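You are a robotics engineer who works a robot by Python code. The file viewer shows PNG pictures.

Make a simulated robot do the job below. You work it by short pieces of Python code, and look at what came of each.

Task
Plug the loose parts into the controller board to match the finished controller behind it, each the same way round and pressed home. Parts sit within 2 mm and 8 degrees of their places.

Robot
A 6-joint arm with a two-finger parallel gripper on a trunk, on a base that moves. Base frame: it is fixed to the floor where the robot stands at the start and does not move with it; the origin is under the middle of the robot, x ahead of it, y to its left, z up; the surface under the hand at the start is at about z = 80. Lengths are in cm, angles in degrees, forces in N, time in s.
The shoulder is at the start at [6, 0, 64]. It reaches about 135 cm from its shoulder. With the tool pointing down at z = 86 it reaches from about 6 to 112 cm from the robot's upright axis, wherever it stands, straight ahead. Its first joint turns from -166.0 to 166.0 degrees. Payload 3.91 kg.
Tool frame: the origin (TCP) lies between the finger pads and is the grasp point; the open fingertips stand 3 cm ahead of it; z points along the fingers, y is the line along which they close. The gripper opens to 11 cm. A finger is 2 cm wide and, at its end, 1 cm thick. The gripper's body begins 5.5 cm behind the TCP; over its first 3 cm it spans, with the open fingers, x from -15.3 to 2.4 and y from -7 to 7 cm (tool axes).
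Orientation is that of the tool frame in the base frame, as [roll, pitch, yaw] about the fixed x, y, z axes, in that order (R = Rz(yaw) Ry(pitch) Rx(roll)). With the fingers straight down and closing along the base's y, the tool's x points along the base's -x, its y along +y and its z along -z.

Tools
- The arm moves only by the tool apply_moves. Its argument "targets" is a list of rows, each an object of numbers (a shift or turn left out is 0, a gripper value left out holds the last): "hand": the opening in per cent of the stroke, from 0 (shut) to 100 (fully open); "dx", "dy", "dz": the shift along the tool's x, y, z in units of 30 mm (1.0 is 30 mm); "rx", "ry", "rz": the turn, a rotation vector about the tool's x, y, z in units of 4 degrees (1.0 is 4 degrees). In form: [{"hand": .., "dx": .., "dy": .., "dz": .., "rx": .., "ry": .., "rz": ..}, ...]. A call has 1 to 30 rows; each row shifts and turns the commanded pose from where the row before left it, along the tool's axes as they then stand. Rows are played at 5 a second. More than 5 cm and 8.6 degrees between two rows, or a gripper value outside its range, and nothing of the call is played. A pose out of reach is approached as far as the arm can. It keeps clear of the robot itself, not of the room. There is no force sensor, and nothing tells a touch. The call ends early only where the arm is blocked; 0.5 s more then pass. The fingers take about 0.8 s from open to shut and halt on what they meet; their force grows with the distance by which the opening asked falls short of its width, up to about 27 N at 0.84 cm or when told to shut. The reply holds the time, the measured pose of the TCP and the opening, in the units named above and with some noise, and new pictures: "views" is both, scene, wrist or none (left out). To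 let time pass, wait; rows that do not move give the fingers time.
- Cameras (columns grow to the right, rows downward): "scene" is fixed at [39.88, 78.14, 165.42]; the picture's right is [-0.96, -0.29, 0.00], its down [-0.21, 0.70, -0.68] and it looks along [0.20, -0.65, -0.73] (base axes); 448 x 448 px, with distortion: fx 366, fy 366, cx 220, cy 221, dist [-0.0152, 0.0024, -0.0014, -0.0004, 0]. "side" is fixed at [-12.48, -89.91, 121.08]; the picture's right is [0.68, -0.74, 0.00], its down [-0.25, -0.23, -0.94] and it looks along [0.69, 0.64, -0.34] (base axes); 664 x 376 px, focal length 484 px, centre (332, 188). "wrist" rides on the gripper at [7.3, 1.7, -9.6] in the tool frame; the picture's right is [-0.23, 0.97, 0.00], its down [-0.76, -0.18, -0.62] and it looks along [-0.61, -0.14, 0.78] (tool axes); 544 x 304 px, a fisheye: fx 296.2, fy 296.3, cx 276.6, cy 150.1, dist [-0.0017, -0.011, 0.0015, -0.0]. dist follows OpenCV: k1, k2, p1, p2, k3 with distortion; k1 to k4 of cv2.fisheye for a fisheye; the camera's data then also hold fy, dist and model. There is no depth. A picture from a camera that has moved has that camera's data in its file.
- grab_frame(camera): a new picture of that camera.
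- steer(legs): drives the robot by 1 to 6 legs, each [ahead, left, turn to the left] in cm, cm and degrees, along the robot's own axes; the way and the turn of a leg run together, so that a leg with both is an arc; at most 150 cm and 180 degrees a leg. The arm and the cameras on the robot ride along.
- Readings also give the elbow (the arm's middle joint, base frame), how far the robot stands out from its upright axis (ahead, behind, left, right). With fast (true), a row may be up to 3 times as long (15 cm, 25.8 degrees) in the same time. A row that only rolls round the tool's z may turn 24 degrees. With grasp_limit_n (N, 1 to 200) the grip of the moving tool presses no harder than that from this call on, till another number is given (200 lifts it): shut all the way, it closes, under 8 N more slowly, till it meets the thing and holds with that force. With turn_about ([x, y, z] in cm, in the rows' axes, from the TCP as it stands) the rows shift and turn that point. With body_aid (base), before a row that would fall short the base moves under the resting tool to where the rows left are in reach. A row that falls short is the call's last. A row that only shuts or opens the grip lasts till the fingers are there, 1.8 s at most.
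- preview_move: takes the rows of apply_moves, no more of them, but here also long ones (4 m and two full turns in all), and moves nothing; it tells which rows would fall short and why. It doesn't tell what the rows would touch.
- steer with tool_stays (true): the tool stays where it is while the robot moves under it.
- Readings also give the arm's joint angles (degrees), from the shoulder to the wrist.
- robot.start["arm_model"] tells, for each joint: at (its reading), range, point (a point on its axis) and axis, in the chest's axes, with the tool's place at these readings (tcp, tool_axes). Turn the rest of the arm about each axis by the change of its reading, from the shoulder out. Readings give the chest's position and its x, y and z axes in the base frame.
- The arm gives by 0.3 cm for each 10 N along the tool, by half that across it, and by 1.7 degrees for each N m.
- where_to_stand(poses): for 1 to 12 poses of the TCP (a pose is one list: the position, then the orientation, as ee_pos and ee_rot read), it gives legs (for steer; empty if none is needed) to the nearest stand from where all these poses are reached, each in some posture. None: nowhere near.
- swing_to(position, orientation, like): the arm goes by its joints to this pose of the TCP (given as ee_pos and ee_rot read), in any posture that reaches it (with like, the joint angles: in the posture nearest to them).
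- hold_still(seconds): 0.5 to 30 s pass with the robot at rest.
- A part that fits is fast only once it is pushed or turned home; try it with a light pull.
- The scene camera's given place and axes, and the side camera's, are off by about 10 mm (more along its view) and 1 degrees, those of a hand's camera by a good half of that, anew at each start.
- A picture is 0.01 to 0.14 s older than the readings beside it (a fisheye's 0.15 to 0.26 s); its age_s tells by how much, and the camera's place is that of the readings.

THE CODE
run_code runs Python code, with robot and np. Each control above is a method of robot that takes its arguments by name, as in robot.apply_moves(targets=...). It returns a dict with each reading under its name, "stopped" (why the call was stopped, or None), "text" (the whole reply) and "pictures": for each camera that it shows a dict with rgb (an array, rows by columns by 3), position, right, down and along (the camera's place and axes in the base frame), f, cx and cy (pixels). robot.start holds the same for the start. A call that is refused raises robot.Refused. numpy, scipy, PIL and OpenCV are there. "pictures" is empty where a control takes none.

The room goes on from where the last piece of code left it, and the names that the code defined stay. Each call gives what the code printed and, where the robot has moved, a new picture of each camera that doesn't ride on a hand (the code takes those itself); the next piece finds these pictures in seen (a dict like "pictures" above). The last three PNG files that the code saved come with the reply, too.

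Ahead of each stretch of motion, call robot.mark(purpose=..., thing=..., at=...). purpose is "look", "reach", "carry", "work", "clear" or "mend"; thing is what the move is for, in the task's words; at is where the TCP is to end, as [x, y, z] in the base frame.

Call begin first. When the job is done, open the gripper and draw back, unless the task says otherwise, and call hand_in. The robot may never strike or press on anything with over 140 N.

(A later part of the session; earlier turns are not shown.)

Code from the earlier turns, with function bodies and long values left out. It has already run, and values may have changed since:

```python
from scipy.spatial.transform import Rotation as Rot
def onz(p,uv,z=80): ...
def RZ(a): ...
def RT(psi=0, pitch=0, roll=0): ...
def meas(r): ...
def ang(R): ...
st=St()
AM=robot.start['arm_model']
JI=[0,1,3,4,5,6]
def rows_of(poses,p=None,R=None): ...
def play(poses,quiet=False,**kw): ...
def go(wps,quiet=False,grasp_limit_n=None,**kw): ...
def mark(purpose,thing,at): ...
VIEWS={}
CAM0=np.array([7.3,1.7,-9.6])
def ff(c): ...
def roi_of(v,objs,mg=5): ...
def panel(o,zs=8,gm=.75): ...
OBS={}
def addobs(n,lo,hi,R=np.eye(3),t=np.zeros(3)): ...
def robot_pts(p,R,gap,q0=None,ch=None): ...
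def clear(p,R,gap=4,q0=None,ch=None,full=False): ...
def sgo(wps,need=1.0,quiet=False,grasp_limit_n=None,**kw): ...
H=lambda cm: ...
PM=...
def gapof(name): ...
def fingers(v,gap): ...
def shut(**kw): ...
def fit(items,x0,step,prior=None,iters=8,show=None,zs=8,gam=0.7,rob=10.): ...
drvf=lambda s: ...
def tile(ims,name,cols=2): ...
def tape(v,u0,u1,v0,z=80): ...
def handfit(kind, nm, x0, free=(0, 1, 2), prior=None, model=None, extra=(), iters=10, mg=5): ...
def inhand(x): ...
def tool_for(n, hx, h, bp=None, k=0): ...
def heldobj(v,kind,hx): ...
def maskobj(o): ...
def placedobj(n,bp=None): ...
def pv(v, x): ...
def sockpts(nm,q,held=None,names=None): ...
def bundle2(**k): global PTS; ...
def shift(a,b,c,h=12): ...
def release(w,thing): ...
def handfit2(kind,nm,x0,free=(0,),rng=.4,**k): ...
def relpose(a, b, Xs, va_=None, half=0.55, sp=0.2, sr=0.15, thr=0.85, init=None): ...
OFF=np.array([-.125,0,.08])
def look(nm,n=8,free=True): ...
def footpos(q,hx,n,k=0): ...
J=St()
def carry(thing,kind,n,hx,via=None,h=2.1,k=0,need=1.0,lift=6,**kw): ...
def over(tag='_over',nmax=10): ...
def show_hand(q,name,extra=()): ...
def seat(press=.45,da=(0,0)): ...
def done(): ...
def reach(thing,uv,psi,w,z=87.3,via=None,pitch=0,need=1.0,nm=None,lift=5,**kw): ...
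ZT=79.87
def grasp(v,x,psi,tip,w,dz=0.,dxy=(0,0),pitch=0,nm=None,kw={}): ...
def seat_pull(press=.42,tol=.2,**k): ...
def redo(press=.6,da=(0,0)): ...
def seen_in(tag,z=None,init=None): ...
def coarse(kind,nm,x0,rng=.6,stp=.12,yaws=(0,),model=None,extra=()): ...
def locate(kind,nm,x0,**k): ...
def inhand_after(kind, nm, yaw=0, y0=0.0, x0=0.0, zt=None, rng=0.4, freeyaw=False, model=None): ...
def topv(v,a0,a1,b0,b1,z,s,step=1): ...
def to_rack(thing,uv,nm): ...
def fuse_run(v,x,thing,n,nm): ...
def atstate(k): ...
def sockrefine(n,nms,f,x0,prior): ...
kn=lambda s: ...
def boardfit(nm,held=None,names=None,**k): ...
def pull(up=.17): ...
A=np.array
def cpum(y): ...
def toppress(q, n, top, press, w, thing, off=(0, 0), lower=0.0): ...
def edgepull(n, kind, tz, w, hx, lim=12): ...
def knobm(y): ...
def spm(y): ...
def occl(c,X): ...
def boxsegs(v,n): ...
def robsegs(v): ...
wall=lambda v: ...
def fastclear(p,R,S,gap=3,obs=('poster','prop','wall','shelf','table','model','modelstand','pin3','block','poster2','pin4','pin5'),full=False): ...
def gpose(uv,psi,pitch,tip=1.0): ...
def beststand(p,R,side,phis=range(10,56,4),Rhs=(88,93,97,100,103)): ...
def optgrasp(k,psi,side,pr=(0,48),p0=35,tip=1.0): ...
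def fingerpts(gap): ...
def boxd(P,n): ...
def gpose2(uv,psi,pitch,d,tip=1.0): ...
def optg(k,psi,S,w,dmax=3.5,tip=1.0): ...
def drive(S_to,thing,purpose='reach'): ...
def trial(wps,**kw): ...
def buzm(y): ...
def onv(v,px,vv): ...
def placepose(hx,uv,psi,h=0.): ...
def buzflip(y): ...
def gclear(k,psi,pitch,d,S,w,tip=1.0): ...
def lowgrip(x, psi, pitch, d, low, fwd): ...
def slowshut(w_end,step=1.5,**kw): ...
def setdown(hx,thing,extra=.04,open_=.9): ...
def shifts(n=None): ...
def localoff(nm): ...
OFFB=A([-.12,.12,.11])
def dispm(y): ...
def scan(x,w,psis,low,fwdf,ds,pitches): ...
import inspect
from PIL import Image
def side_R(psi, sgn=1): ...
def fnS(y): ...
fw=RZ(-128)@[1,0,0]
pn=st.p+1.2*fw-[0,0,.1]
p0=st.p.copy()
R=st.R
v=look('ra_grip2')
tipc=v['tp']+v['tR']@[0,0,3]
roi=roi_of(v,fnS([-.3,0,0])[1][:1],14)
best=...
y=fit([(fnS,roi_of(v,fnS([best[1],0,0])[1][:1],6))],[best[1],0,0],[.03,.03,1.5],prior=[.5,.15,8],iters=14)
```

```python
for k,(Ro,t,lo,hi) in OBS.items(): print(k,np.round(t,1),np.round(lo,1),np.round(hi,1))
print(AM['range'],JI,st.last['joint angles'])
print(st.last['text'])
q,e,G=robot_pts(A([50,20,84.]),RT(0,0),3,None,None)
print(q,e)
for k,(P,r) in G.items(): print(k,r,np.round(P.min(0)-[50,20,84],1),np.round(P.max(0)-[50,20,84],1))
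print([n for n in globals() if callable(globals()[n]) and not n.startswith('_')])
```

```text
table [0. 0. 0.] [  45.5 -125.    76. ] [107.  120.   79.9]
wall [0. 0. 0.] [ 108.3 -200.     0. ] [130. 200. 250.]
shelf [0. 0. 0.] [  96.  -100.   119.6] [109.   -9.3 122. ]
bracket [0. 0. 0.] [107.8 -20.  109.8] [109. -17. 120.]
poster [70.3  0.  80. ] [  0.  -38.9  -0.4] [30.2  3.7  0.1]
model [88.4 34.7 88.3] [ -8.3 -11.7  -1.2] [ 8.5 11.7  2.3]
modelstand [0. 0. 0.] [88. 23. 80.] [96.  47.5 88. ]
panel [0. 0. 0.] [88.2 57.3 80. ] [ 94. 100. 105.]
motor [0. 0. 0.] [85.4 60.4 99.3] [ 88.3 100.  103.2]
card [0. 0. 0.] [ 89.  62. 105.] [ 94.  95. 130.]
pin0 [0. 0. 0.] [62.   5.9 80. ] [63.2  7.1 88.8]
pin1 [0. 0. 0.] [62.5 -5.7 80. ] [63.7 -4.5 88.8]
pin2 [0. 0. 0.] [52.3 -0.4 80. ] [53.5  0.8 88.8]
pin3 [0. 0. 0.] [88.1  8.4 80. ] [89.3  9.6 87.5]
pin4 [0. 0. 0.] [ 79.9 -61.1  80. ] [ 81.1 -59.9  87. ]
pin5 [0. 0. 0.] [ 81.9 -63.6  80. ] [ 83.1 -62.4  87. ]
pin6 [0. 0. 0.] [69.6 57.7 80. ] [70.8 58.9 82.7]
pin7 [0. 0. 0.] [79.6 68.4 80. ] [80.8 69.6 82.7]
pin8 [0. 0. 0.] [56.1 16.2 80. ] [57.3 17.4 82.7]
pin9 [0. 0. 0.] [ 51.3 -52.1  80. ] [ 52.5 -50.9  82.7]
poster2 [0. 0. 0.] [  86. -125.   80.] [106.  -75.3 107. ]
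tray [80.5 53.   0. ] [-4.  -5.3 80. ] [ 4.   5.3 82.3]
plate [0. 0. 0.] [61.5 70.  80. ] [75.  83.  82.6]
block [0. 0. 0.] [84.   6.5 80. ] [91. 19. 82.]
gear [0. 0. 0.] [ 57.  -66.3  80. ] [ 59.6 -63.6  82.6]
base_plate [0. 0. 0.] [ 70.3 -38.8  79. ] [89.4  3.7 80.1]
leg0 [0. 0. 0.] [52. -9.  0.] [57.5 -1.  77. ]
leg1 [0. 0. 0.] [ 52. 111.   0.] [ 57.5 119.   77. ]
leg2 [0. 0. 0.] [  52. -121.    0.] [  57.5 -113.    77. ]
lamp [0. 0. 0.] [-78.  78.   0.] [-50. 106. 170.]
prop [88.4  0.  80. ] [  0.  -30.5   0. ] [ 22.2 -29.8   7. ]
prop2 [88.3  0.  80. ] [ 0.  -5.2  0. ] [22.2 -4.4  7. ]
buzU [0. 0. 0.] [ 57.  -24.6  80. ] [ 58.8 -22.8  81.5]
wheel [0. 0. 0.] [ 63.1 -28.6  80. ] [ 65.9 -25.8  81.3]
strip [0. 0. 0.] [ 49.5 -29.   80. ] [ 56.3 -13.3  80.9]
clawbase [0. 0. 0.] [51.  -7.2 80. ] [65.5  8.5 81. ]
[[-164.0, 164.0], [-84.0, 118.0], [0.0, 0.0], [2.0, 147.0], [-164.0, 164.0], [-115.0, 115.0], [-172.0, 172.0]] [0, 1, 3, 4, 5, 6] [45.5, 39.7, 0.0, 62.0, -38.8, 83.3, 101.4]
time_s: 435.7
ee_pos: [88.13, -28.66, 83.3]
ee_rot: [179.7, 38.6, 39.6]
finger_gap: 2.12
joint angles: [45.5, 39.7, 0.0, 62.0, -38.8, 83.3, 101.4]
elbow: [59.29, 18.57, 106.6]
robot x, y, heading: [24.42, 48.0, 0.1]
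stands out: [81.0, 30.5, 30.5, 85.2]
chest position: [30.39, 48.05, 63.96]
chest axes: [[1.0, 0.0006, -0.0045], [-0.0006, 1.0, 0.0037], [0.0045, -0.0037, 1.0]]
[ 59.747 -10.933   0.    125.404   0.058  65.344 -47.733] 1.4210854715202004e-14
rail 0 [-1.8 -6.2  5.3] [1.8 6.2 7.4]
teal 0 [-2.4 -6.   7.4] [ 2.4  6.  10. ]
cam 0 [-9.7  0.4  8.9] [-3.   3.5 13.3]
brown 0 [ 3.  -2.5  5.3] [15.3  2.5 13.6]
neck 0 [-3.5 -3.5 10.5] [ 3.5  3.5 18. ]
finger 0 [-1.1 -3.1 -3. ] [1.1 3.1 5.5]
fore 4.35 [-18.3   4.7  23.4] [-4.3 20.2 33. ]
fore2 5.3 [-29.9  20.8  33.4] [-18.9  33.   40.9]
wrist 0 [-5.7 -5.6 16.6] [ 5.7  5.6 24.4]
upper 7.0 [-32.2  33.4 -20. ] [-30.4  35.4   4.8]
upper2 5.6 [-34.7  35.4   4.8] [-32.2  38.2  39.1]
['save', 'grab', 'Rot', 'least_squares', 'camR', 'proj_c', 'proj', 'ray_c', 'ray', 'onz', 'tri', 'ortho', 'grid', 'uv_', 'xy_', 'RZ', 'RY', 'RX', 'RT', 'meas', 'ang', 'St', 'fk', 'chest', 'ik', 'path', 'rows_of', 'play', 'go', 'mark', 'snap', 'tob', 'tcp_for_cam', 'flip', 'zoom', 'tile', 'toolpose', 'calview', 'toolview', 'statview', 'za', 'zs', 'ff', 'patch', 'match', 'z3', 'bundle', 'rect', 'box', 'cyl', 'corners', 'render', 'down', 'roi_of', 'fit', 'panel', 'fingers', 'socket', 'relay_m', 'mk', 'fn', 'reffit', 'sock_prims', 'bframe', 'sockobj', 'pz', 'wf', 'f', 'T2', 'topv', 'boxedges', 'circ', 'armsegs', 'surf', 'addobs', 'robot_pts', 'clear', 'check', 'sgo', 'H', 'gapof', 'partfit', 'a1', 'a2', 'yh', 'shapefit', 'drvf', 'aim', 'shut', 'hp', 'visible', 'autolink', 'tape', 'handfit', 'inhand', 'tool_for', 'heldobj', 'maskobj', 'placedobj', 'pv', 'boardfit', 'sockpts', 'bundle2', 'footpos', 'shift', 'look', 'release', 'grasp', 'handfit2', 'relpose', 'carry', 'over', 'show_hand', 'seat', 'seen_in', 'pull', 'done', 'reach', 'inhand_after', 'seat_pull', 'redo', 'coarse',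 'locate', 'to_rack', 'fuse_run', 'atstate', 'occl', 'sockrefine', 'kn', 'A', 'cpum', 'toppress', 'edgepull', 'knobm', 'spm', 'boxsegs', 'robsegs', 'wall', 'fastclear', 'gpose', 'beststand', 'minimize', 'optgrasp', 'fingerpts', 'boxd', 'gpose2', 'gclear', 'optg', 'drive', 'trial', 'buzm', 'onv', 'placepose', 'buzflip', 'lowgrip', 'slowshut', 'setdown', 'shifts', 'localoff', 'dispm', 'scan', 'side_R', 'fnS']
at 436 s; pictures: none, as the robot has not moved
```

```python
def walk(seq,q0=None,gap=3.5,verbose=True):
    # follow poses by small steps, report joints and clearance at each
    q=q0;out=[]
    p0,R_=seq[0]
    res,q,e,jm=clear(p0,R_,gap,q)
    for p1,R1 in seq[1:]:
        rv=Rot.from_matrix(R_.T@R1).as_rotvec();n=int(max(np.linalg.norm(A(p1)-p0)/4,np.degrees(np.linalg.norm(rv))/8))+1;mn=(99,);jmn=99;em=0
        for t in np.arange(1,n+1)/n:
            res,q,e,jm=clear(p0+t*(A(p1)-p0),R_@Rot.from_rotvec(t*rv).as_matrix(),gap,q);mn=min(mn,res[0]);jmn=min(jmn,jm);em=max(em,e)
        if verbose: print(np.round(p1,1),ang(R1).round(),'q',q[JI].round(),'jm %.0f'%jmn,'e %.2f'%em,mn,res[:2])
        p0,R_=A(p1),R1
    return q
def tipat(u,v_,h,psi,pitch): R=RT(psi,pitch);return A([u,v_,ZT+h])-R@[0,0,3],R
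for ps_,v0 in((0,22),(20,22),(30,22)):
    print('--',ps_)
    walk([tipat(60,22,12,0,20),tipat(50.5,v0,6,ps_+90,38.6),tipat(50.5,v0,1.1,ps_+90,38.6),tipat(50.5,v0,8,ps_+90,38.6),tipat(48,v0,6,ps_,70),tipat(50.5,v0,1.15,ps_,85)])
```

```text
-- 0
[50.5 20.1 88.2] [90. 39.  0.] q [  68.   -1.  116.   21.   98. -149.] jm 17 e 0.00 (5.0, 'finger', 'pin8') [(5.3, 'finger', 'pin8'), (5.5, 'cam', 'pin2')]
[50.5 20.1 83.3] [90. 39.  0.] q [  68.    1.  119.   20.   93. -151.] jm 20 e 0.00 (2.7, 'finger', 'pin8') [(2.7, 'finger', 'pin8'), (3.3, 'cam', 'clawbase')]
[50.5 20.1 90.2] [90. 39.  0.] q [  68.   -1.  114.   21.  100. -149.] jm 15 e 0.00 (4.3, 'finger', 'pin8') [(6.6, 'cam', 'pin2'), (6.6, 'finger', 'pin8')]
[45.2 22.  86.9] [-0. 70.  0.] q [  91.  -20.  144.   79.   70. -121.] jm 3 e 0.00 (6.5, 'finger', 'pin8') [(8.9, 'finger', 'pin8'), (9.3, 'rail', 'table')]
[47.5 22.  81.3] [-0. 85.  0.] q [  89.  -10.  151.   98.   78. -142.] jm -4 e 0.00 (3.4, 'rail', 'table') [(3.4, 'rail', 'table'), (5.5, 'teal', 'table')]
-- 20
[51.1 20.2 88.2] [110.  39.   0.] q [  64.    1.  114.   12.  102. -163.] jm 9 e 0.00 (4.9, 'cam', 'pin2') [(4.9, 'cam', 'pin2'), (5.8, 'finger', 'pin8')]
[51.1 20.2 83.3] [110.  39.   0.] q [  64.    3.  117.   12.   97. -164.] jm 8 e 0.00 (2.7, 'finger', 'pin8') [(2.7, 'finger', 'pin8'), (3.2, 'cam', 'clawbase')]
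[51.1 20.2 90.2] [110.  39.   0.] q [  64.    1.  112.   12.  104. -163.] jm 9 e 0.00 (4.1, 'cam', 'pin2') [(6.1, 'cam', 'pin2'), (7.2, 'cam', 'pin0')]
[45.4 21.  86.9] [20. 70.  0.] q [  91.  -11.  138.   69.   85. -128.] jm 9 e 0.00 (5.3, 'cam', 'pin2') [(7.8, 'rail', 'table'), (8.0, 'finger', 'pin8')]
[47.7 21.  81.3] [20. 85.  0.] q [  89.   -2.  144.   81.   91. -142.] jm 3 e 0.00 (0.8, 'rail', 'table') [(0.8, 'rail', 'table'), (2.9, 'teal', 'table')]
-- 30
[51.4 20.4 88.2] [120.  39.   0.] q [  61.    2.  113.    7.  103. -170.] jm 2 e 0.00 (4.2, 'cam', 'pin0') [(4.2, 'cam', 'pin0'), (6.0, 'cam', 'pin2')]
[51.4 20.4 83.3] [120.  39.   0.] q [  61.    4.  116.    7.   98. -171.] jm 1 e 0.00 (3.1, 'finger', 'pin8') [(3.1, 'finger', 'pin8'), (3.2, 'cam', 'clawbase')]
[51.4 20.4 90.2] [120.  39.   0.] q [  61.    1.  111.    7.  105. -170.] jm 2 e 0.00 (3.6, 'cam', 'pin0') [(5.2, 'cam', 'pin0'), (6.9, 'cam', 'pin2')]
[45.6 20.6 86.9] [30. 70.  0.] q [  90.   -7.  135.   64.   91. -131.] jm 6 e 0.00 (4.6, 'cam', 'pin2') [(7.3, 'rail', 'table'), (7.6, 'finger', 'pin8')]
[47.9 20.5 81.3] [30. 85.  0.] q [  88.    2.  140.   74.   96. -143.] jm 7 e 0.00 (0.1, 'rail', 'table') [(0.1, 'rail', 'table'), (1.2, 'teal', 'table')]
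at 436 s; pictures: none, as the robot has not moved
```

```python
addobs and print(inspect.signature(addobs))
OBS['board']=(np.eye(3),np.zeros(3),A([52.3,26.1,80]),A([69,49.8,81.5]))
for u0,ps_,v0,pt in((55,0,22,70),(55,0,22,75),(55,10,22,75),(55,15,22,78)):
    print('--',u0,ps_,pt)
    walk([tipat(60,22,12,0,20),tipat(u0,v0,6,ps_+90,38.6),tipat(u0,v0,1.1,ps_+90,38.6),tipat(u0,v0,7,ps_+90,38.6),tipat(u0-2,v0,6,ps_,pt-10),tipat(u0-2,v0,2,ps_,pt),tipat(u0,v0,1.15,ps_,pt),tipat(u0,v0,6,ps_,pt),tipat(62,27,9,-45,20),tipat(66.4,31.9,7,-90,pt-90),tipat(66.4,31.9,2.6,-90,pt-90)])
del OBS['board']
```

```text
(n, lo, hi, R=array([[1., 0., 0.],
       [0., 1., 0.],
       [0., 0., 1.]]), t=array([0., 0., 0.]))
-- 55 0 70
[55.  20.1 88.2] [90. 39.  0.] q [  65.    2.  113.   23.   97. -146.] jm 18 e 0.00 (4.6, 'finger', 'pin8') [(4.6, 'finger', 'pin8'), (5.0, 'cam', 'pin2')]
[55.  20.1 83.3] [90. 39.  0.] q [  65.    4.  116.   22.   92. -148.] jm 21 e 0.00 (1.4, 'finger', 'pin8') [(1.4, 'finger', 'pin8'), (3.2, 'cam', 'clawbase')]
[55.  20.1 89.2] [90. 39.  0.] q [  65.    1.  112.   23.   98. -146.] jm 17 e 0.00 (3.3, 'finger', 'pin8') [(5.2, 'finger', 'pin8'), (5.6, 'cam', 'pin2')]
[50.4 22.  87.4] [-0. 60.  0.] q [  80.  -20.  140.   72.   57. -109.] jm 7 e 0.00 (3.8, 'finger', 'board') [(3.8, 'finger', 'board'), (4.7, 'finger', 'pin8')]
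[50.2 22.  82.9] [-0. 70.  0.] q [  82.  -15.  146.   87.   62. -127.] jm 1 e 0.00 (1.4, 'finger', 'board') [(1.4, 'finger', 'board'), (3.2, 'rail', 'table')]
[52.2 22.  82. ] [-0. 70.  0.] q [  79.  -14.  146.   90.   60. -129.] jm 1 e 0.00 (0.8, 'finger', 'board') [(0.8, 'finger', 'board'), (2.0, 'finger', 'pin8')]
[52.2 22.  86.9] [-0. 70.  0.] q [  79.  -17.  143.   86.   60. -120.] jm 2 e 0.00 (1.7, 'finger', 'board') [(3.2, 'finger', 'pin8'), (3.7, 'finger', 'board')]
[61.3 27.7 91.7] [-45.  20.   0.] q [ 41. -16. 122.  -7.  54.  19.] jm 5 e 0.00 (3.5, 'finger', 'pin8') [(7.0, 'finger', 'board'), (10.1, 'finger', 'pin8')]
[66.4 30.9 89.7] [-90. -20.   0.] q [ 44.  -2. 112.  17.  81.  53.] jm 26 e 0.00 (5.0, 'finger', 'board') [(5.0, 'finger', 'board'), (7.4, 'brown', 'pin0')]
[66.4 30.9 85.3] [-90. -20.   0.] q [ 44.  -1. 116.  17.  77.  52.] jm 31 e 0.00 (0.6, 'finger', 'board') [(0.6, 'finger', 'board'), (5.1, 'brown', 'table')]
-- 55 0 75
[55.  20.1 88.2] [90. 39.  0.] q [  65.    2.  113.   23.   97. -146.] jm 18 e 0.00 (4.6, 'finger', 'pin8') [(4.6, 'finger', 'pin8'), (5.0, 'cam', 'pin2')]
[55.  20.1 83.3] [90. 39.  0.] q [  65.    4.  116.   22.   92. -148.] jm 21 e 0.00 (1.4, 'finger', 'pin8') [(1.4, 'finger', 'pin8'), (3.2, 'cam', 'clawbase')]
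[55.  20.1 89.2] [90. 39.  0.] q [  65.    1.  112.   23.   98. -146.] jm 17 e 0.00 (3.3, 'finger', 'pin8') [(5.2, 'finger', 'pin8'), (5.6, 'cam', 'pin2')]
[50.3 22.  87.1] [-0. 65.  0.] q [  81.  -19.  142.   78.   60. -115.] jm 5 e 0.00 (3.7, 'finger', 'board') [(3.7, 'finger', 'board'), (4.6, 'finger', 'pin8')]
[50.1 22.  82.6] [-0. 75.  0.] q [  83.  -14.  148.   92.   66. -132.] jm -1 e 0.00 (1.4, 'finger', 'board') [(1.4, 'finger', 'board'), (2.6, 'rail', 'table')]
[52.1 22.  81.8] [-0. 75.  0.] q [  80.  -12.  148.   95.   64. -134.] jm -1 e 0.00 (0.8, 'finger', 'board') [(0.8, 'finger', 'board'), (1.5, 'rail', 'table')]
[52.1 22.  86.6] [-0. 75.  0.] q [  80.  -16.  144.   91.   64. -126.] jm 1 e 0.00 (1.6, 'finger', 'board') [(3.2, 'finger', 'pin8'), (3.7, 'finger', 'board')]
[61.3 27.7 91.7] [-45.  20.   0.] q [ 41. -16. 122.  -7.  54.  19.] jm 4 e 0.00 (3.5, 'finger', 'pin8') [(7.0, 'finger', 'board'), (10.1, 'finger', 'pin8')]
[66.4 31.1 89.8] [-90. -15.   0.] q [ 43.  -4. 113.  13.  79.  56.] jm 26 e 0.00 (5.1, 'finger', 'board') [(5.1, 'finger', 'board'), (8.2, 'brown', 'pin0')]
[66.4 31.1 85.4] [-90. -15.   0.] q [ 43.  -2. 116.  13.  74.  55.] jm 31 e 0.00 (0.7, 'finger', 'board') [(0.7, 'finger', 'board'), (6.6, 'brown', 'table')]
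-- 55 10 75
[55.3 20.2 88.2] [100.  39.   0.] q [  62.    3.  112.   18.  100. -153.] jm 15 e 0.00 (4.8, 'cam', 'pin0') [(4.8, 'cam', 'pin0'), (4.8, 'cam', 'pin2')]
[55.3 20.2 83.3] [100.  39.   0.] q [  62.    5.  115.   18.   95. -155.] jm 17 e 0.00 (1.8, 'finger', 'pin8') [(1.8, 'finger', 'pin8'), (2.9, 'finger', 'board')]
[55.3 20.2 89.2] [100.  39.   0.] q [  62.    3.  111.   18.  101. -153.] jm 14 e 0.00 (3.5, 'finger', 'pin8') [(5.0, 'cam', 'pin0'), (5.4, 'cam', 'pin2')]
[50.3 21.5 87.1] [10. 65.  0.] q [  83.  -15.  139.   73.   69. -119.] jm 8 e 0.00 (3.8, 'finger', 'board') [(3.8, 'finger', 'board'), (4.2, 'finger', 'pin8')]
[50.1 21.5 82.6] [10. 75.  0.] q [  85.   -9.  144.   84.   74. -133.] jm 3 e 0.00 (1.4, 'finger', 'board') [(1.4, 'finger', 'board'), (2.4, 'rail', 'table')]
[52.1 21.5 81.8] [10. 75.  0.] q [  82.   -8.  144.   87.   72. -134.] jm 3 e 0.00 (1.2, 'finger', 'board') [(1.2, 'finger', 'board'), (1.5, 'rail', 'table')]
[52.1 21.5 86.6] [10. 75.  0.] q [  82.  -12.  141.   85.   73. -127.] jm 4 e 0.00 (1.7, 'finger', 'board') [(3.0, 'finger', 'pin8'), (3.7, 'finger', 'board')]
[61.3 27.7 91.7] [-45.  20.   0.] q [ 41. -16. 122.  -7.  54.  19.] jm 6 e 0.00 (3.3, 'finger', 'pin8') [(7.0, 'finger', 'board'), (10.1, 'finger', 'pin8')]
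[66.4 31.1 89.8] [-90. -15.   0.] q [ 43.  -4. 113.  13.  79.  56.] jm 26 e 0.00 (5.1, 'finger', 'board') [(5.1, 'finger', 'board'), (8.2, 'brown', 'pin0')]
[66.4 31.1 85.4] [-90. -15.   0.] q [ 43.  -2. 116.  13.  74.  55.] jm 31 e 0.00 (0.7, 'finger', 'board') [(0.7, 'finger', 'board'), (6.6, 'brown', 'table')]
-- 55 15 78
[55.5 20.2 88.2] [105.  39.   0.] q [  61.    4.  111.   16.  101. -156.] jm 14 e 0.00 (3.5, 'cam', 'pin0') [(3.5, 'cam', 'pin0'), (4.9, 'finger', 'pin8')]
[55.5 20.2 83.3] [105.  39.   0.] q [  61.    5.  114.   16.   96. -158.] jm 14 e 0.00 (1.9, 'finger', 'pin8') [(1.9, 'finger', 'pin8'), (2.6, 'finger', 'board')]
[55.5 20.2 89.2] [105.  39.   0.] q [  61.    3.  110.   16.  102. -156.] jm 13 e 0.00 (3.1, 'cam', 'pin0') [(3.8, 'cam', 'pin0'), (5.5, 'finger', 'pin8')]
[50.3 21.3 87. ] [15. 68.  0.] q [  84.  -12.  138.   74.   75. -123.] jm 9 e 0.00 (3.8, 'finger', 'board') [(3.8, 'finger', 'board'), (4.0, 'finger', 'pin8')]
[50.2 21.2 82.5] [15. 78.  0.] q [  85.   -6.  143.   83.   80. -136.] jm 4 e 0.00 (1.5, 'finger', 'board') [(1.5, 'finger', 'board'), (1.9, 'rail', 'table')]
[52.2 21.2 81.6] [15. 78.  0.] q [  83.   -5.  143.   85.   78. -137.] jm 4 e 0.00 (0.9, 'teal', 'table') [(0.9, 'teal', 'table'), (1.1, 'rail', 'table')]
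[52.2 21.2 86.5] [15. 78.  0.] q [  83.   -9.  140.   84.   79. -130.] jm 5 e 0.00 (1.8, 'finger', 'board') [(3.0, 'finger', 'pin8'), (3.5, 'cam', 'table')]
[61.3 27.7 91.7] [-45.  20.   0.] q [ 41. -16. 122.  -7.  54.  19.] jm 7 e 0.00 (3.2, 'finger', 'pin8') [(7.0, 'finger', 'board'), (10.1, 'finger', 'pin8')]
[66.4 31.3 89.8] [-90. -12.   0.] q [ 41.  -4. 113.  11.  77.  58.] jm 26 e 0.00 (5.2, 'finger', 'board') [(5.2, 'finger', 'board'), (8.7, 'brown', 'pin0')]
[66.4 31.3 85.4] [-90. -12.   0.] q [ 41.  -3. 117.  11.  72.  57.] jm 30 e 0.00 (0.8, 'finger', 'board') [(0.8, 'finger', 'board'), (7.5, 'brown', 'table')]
at 436 s; pictures: none, as the robot has not moved
```

```python
Rside=side_R(-128)@RZ(y[2]);cS=tipc*[1,1,0]+[0,0,ZT+.95]+y[0]*(RZ(-128)@[1,0,0])
RelIn=v['tR'].T@Rside;cIn=v['tR'].T@(cS-v['tp']);print(cIn)
def lay(uv,psi,h):
    R=RT(psi,ang(st.R)[1]);return A([uv[0],uv[1],ZT+.95+h])-R@cIn-OFFB,R
U0=(54.3,22.0);PS0=15
pl,Rl=lay(U0,PS0+90,1.6)
p0=st.p.copy()
wps=[(p0+[.5,1.2,1.5],None),(p0+[1.2,4,3.2],RT(-126,39)),(A([94.3,-.3,89.5]),RT(-119,38)),(A([96,9,94]),RT(-100,27)),(A([85,20,100]),RT(-92,18)),(A([72,27,98]),RT(-45,15)),(A([60,25,94]),RT(45,22)),(pl+[0,.5,4],Rl),(pl,Rl)]
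print(trial(wps,blend=3.5,vend=.8))
seq=[(w[0],w[1] if w[1] is not None else st.R,st.hand) for w in wps]+[(*a,st.hand) for a in [tipat(*U0,7,PS0+90,38.6),tipat(52,21.5,6,PS0+40,50),tipat(52,21.5,5,PS0,66),tipat(52.5,21.5,1.8,PS0,74),tipat(*U0,1.2,PS0,74)]]
print(robot.preview_move(targets=rows_of(seq))['text'])
```

```text
[ 0.314 -0.002  2.923]
rows 39 nearest [(1.9, 'fore', 'poster', 0), (2.1, 'brown', 'poster', 8), (2.1, 'finger', 'base_plate', 0)] joint margin 14 ik 0.00
(1.9, np.float64(14.241037799292116), np.float64(5.684341886080802e-14))
every row is in reach
at 436 s; pictures: scene, side
```

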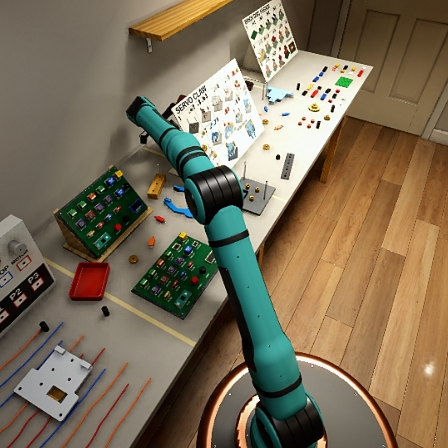

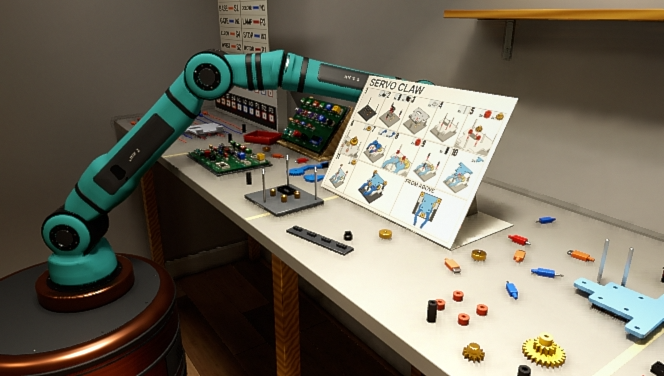

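```python
mark('mend','blue relay',pl-[0,0,1.6])
w1=wps[:4]+[(A([88,17,98.5]),RT(-88,20))]
sgo(w1,need=1.5,blend=3,acc=1.2,vend=2.)
assert st.last['finger_gap']>2.0
OFF[:]=OFFB
w2=[(A([76,25,98]),RT(-40,15)),(A([61,25,93.5]),RT(50,22)),(pl+[0,.5,3.5],Rl),(pl,Rl)]
sgo(w2,need=1.5,blend=3.5,acc=2.,vend=.8)
v=look('ra_lay')
Image.fromarray(VIEWS['ra_lay']['rgb'].astype(np.uint8)).resize((1088,608),Image.BICUBIC).save('a.png')
```

```text
rows 11 nearest [(1.8, 'fore', 'poster', 0), (1.9, 'finger', 'base_plate', 0), (2.4, 'brown', 'poster', 9)] joint margin 30 ik 0.00
t438.5 n11 cmd [88.  17.  98.5] [-88.  20.   0.] err [-0.057  0.211  0.13 ] [0.09  0.285 0.098] gap 2.12
rows 29 nearest [(2.7, 'brown', 'poster', 0), (2.7, 'finger', 'pin8', 28), (3.6, 'cam', 'pin0', 27)] joint margin 14 ik 0.00
t445.6 n29 cmd [54.827 20.353 84.789] [105.     38.645   0.   ] err [-0.263  0.129  0.131] [ 0.187  0.292 -0.112] gap 2.12
at 446 s; pictures: scene, side, a.png
```

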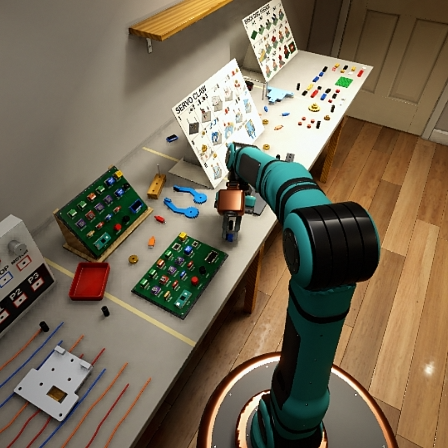

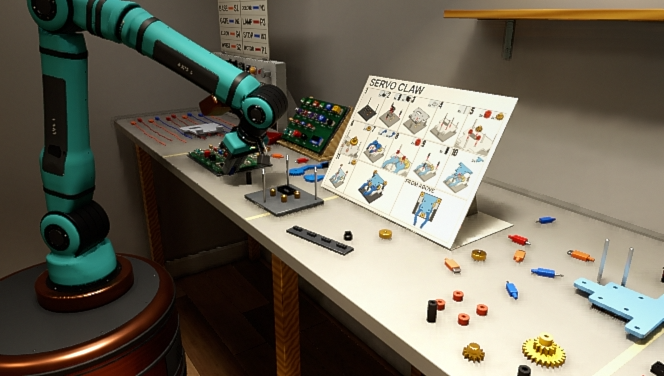

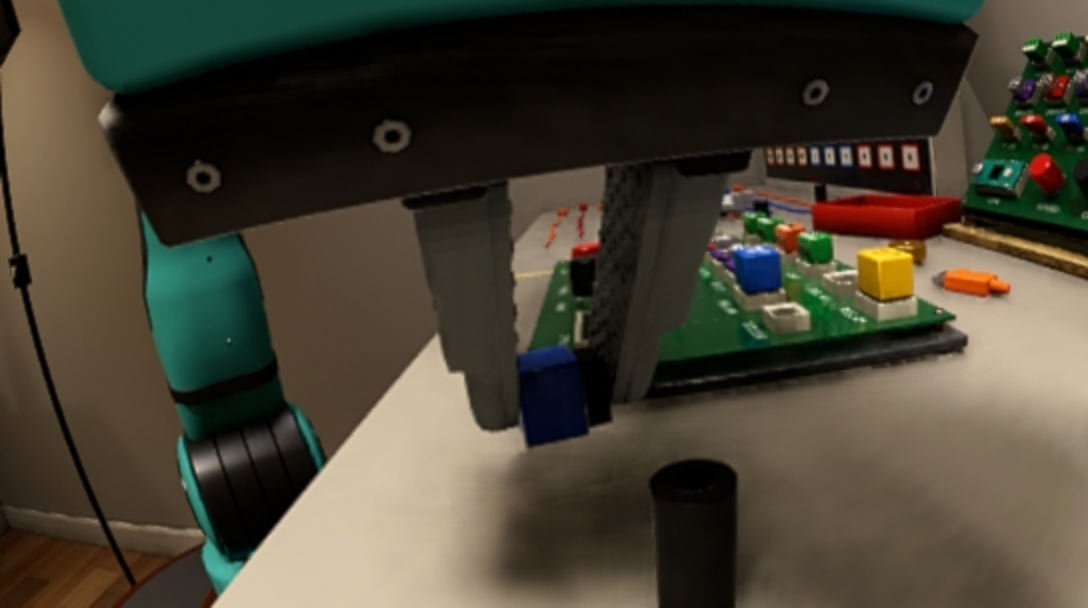

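```python
print('spacer top',onz(v,[347,239.5],ZT+2.7),onz(v,[326,242],ZT+2.7),onz(v,[368.5,238],ZT+2.7))
print('base edge',onz(v,[325,199],ZT),onz(v,[483,175],ZT))
print('table edge',onz(v,[108,303],ZT),onz(v,[218,168],ZT))
hd=fingers(v,gapof('ra_lay'))
def fnH(y,v=v,hd=hd):
    Rp=v['tR']@RelIn@RZ(y[2]);c=v['tp']+v['tR']@(cIn+[y[0],0,y[1]])
    return v,[(Rp,c-Rp@[0,0,1.1],PM['rel'],'p'),hd]
yh_=fit([(fnH,roi_of(v,fnH([0,0,0])[1][:1],6))],[0,0,0],[.03,.03,1.5],prior=[.3,.3,8],iters=12);print(yh_,fit.sd,fit.rms)
tile(panel(fit.out[0],8),'b.png')
print(v['tp']+v['tR']@cIn-[0,0,ZT+.95])
```

```text
spacer top [[56.752 16.865 82.57 ]] [[56.05 16.89 82.57]] [[57.46  16.751 82.57 ]]
base edge [[56.804 26.798 79.87 ]] [[68.993 26.327 79.87 ]]
table edge [[46.334 16.732 79.87 ]] [[46.484 38.535 79.87 ]]
[-0.023  0.117 -0.394] [0.008 0.015 0.492] 4.397409913747176
[54.248 22.035  1.622]
at 446 s; pictures: b.png
```

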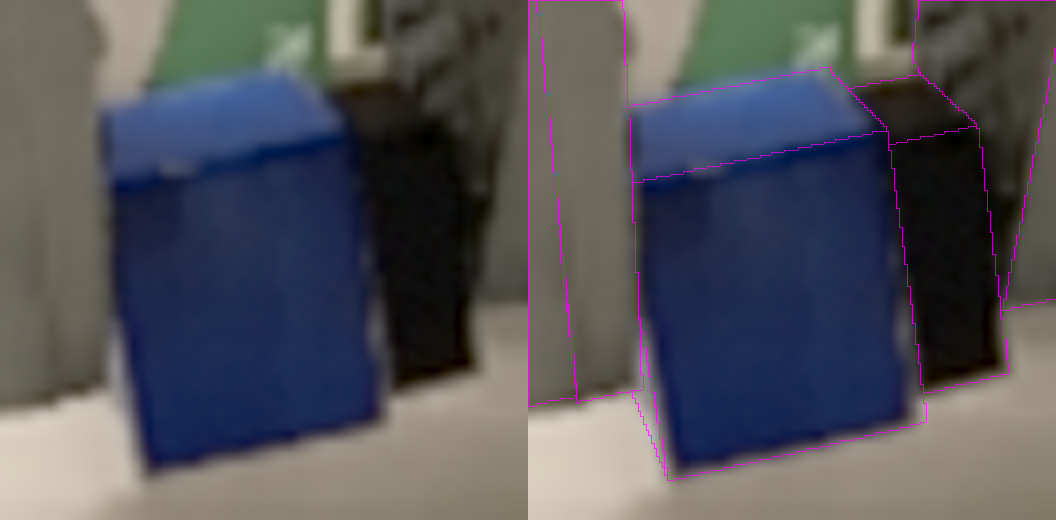

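```python
mark('mend','blue relay',st.p-[0,0,1.64])
go([(st.p-[0,0,1.64],None)],acc=.7,vend=.3)
release(3.3,'blue relay')
v=look('ra_laid');hd=fingers(v,gapof('ra_laid'))
def fnL(y,v=v,hd=hd):
    Rp=side_R(y[2]);c=A([y[0],y[1],ZT+.95]);return v,[(Rp,c-Rp@[0,0,1.1],PM['rel'],'p'),hd]
yl=fit([(fnL,roi_of(v,fnL([*U0,105])[1][:1],6))],[*U0,105],[.03,.03,1.5],prior=[.3,.3,8],iters=12);print(yl,fit.sd,fit.rms)
tile(panel(fit.out[0],8),'b.png')
```

```text
t447.5 n4 cmd [54.827 20.353 83.149] [105.     38.645   0.   ] err [-0.228  0.3    0.161] [ 0.167  0.367 -0.05 ] gap 2.12
[ 54.228  22.036 107.93 ] [0.007 0.013 0.562] 5.604440508321869
at 449 s; pictures: scene, side, b.png
```

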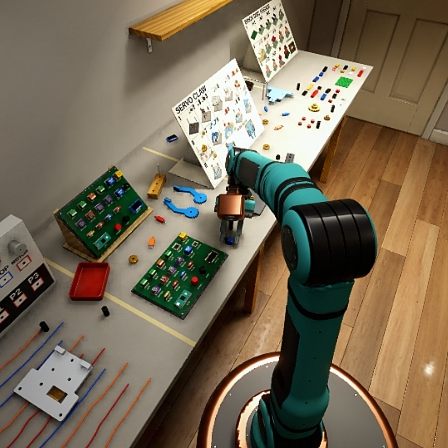

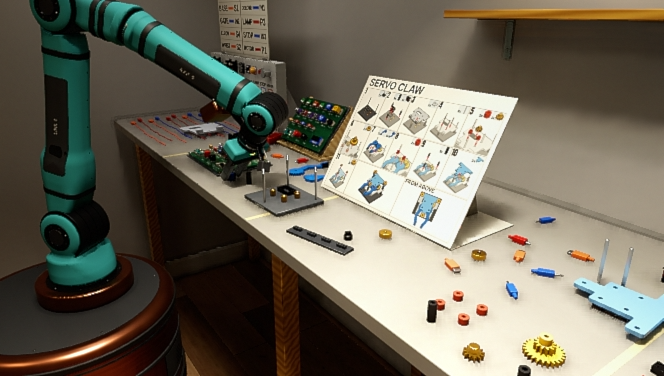

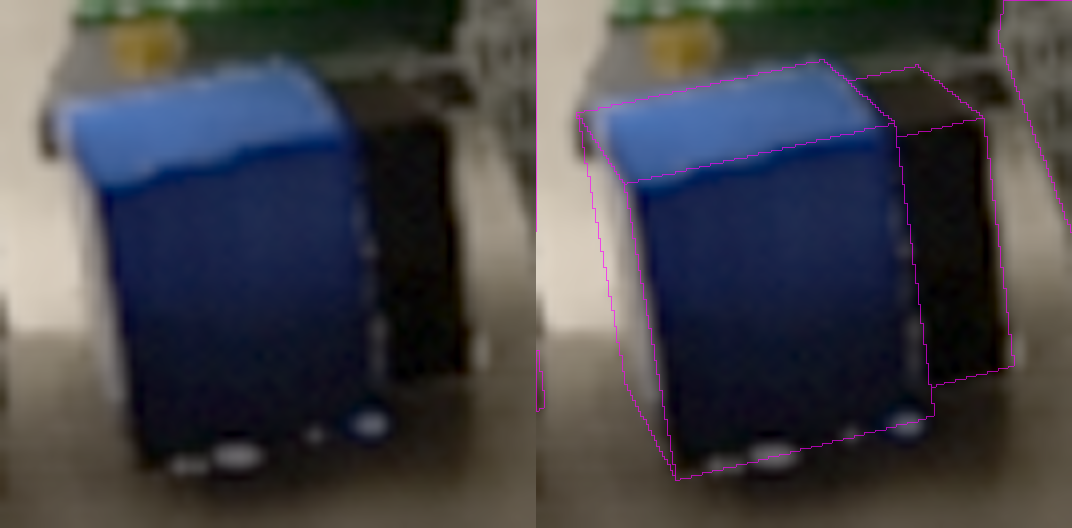

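```python
OBS['board']=(np.eye(3),np.zeros(3),A([52.3,26.2,80]),A([69,49.8,81.5]));OBS['relL']=(RZ(15),A([54.25,22.04,80]),A([-1.1,-.8,0]),A([1.1,.8,1.8]))
d15=RZ(15)@[1,0,0];cL=A([54.25,22.04])
def tp_(back,h,psi,pitch):
    p,R=tipat(cL[0]-back*d15[0],cL[1]-back*d15[1],h,psi,pitch);return p-OFF,R
wps=[(st.p+[0,-.8,3],None),(*tp_(1,6.8,75,48),H(3.2)),tp_(2.2,7,15,66)]
print(trial(wps,blend=2.5,vend=1.2))
w3=[tp_(2.2,2.6,15,74),tp_(1.4,1.55,15,74),tp_(0,1.2,15,74)]
walk([wps[-1]]+w3,gap=3.2)
ph,Rh_=wps[-1];print('cam',ph+Rh_@CAM0)
```

```text
rows 16 nearest [(0.5, 'finger', 'relL', 0), (2.3, 'finger', 'pin8', 0), (3.1, 'cam', 'pin2', 2)] joint margin 11 ik 0.00
(0.5, np.float64(10.546135984178619), np.float64(4.973799150320701e-14))
[49.5 20.6 83.2] [15. 74.  0.] q [  86.   -8.  141.   79.   78. -132.] jm 6 e 0.00 (1.3, 'finger', 'relL') [(1.3, 'finger', 'relL'), (2.6, 'finger', 'board')]
[50.2 20.8 82.1] [15. 74.  0.] q [  85.   -7.  142.   80.   77. -134.] jm 5 e 0.00 (0.7, 'finger', 'relL') [(0.7, 'finger', 'relL'), (2.0, 'rail', 'table')]
[51.6 21.2 81.8] [15. 74.  0.] q [  83.   -6.  142.   82.   76. -134.] jm 5 e 0.00 (0.7, 'finger', 'relL') [(0.7, 'finger', 'relL'), (1.6, 'rail', 'table')]
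cam [37.819 19.245 85.216]
at 449 s; pictures: none, as the robot has not moved
```

```python
mark('mend','blue relay',w3[-1][0]+OFF)
sgo(wps,need=.4,blend=2.5,vend=1.2)
v=look('ra_top');hd=fingers(v,gapof('ra_top'))
def fnL(y,v=v,hd=hd):
    Rp=side_R(y[2]);c=A([y[0],y[1],ZT+.95]);return v,[(Rp,c-Rp@[0,0,1.1],PM['rel'],'p'),hd]
yl2=fit([(fnL,roi_of(v,fnL([*cL,105])[1][:1],8))],[*cL,105],[.03,.03,1.5],prior=[.3,.3,8],iters=12);print(yl2,fit.sd,fit.rms)
tile(panel(fit.out[0],8),'b.png')
Image.fromarray(VIEWS['ra_top']['rgb'].astype(np.uint8)).resize((1088,608),Image.BICUBIC).save('a.png')
```

```text
rows 16 nearest [(0.5, 'finger', 'relL', 0), (2.3, 'finger', 'pin8', 0), (3.1, 'cam', 'pin2', 2)] joint margin 11 ik 0.00
t452.3 n16 cmd [49.598 20.641 87.98 ] [15. 66.  0.] err [-0.112  0.07   0.23 ] [0.096 0.439 0.156] gap 3.31
[ 54.359  21.899 103.621] [0.017 0.005 0.263] 4.705650779230795
at 453 s; pictures: scene, side, b.png, a.png
```

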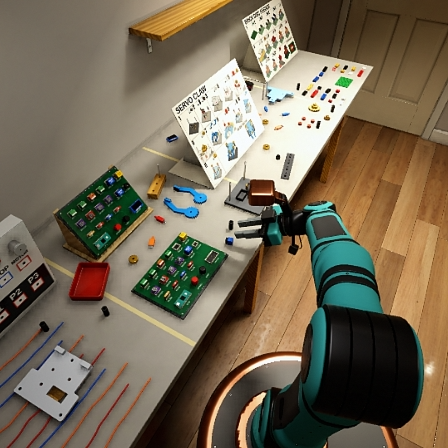

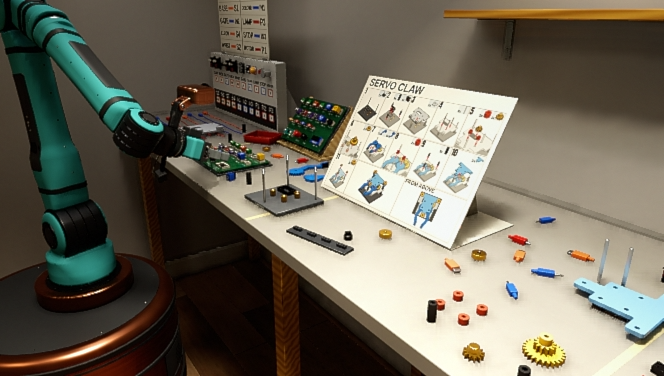

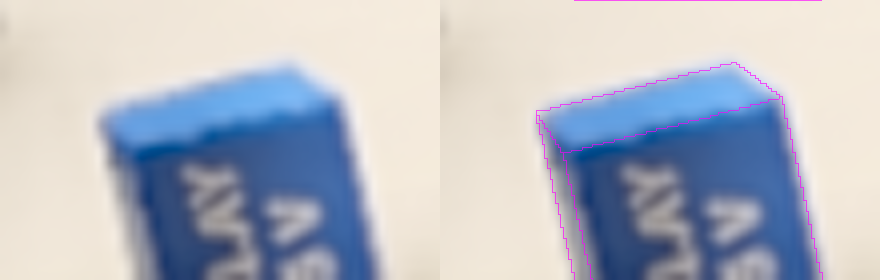

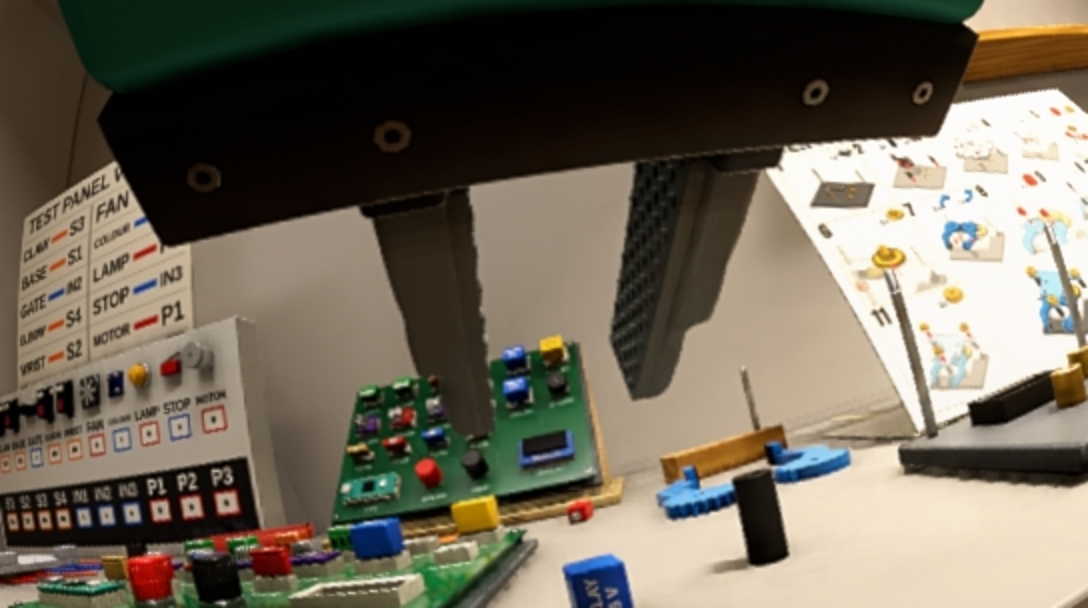

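```python
cL=A([54.3,21.95])
w3=[tp_(2.2,2.8,15,74),tp_(1.3,1.6,15,74),tp_(0,1.2,15,74)]
del OBS['relL']
sgo(w3,need=.8,blend=1.2,acc=.9,vend=.4)
mp,mR=meas(st.last);print('tip',mp+mR@[0,0,3]-[0,0,ZT])
shut()
v=look('ra_g3');print(v['tp']+v['tR']@[0,0,3]-[0,0,ZT],st.last['finger_gap'])
Image.fromarray(VIEWS['ra_g3']['rgb'].astype(np.uint8)).resize((1088,608),Image.BICUBIC).save('a.png')
```

```text
rows 7 nearest [(1.6, 'rail', 'table', 6), (1.6, 'teal', 'table', 6), (1.8, 'finger', 'board', 6)] joint margin 5 ik 0.00
t454.6 n7 cmd [51.634 21.084 81.787] [15. 74.  0.] err [-0.295  0.236  0.093] [-0.018  0.616  0.18 ] gap 3.31
tip [54.113 22.075  1.153]
t455.4 n1 cmd [51.634 21.084 81.787] [15. 74.  0.] err [-0.285  0.238  0.073] [ 0.218  0.263 -0.039] gap 1.42
[54.3   21.942  1.237] 1.42
at 456 s; pictures: scene, side, a.png
```

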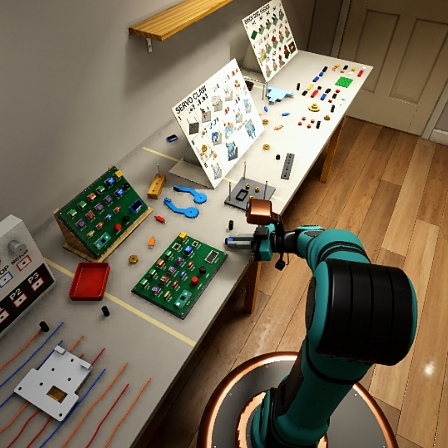

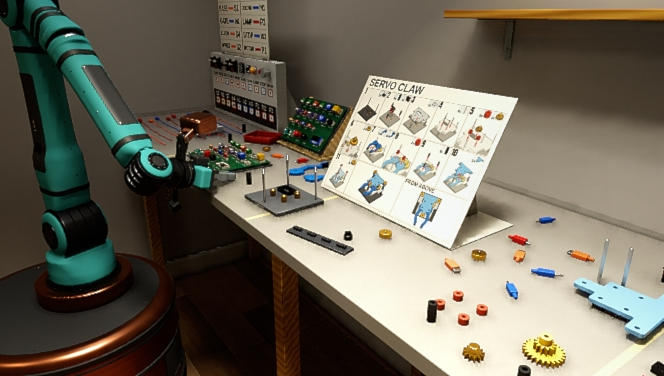

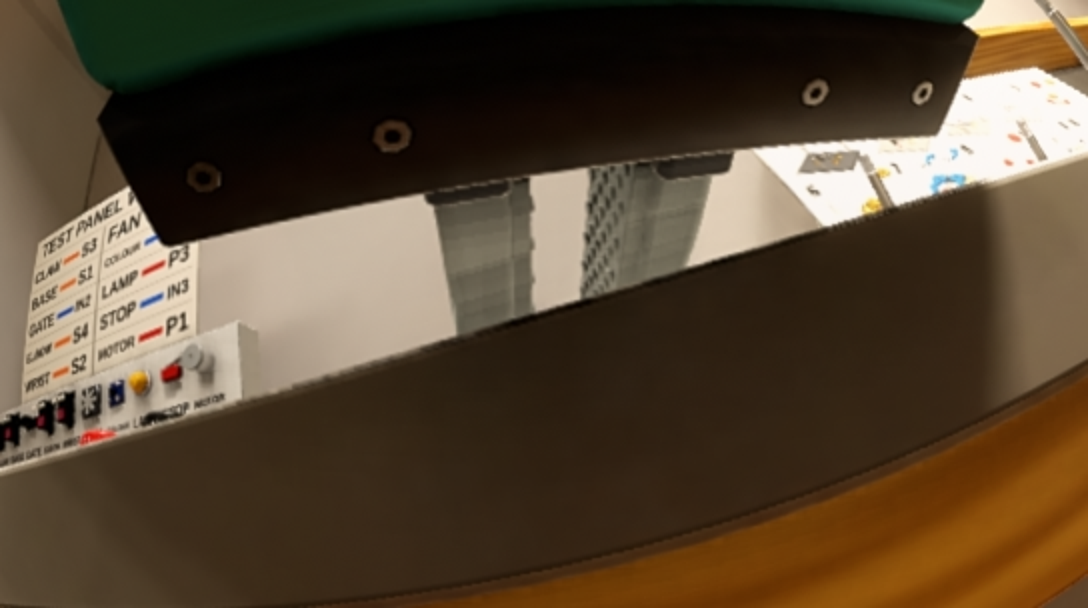

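```python
tp,tR=st.p+[-.2,.17,.1],st.R
Rp=side_R(105);foot=A([54.3,21.95,ZT+.95])-Rp@[0,0,1.1];t=tR.T@(foot-tp)
hx=A([-t[0],0,90,t[2],-16]);print(hx,np.round(tR.T@Rp-inhand(hx)[0],3))
p,R=tool_for('rel1',hx,2.1);print(p,ang(R))
via=[(st.p+[-.3,0,4.5],None),(A([55,23,91]),RT(-5,50)),(A([62,28,92.5]),RT(-55,8))]
OBS.pop('board')
print(trial(via+[(p-OFF+[0,0,3],R),(p-OFF,R)],blend=4,vend=.8))
```

```text
[  0.09    0.     90.      4.185 -16.   ] [[ 0. -0.  0.]
 [-0. -0.  0.]
 [ 0.  0.  0.]]
[66.385 30.862 87.395] [-90.149 -16.      0.   ]
rows 23 nearest [(2.8, 'rail', 'table', 0), (2.8, 'teal', 'table', 0), (3.8, 'finger', 'pin8', 0)] joint margin 6 ik 0.00
(2.8, np.float64(5.742501851882764), np.float64(1.9184653865522705e-13))
at 456 s; pictures: none, as the robot has not moved
```

```python
q=carry('blue relay','rel','rel1',hx,via=via)
hx2=handfit('rel',J.nm,hx,free=(0,1,2,3,4),prior=[.3,.05,2,.15,3]);tile(panel(fit.out[0],10),'c.png')
```

```text
rows 23 nearest [(2.8, 'rail', 'table', 0), (2.8, 'teal', 'table', 0), (3.8, 'finger', 'pin8', 0)] joint margin 6 ik 0.00
t460.9 n23 cmd [66.505 30.742 87.285] [-90.149 -16.      0.   ] err [-0.163  0.177  0.145] [-0.1    0.192  0.204] gap 1.42
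board 9 [ 0.106 -0.057  0.05   0.233  0.079 -0.065] sd [0.003 0.004 0.008 0.028 0.033 0.014] rms 6.3
gap 1.42 seen-cmd [-0.046  0.049  0.153]
foot vs socket (a,b,h) [ 0.051 -0.059  2.146] yaw,pitch,roll [0.142 0.292 0.169]
in hand [  0.294  -0.013  91.633   4.479 -17.706] sd [0.029 0.014 0.643 0.04  0.685] rms 8.6
at 461 s; pictures: scene, side, b.png, a.png, c.png
```

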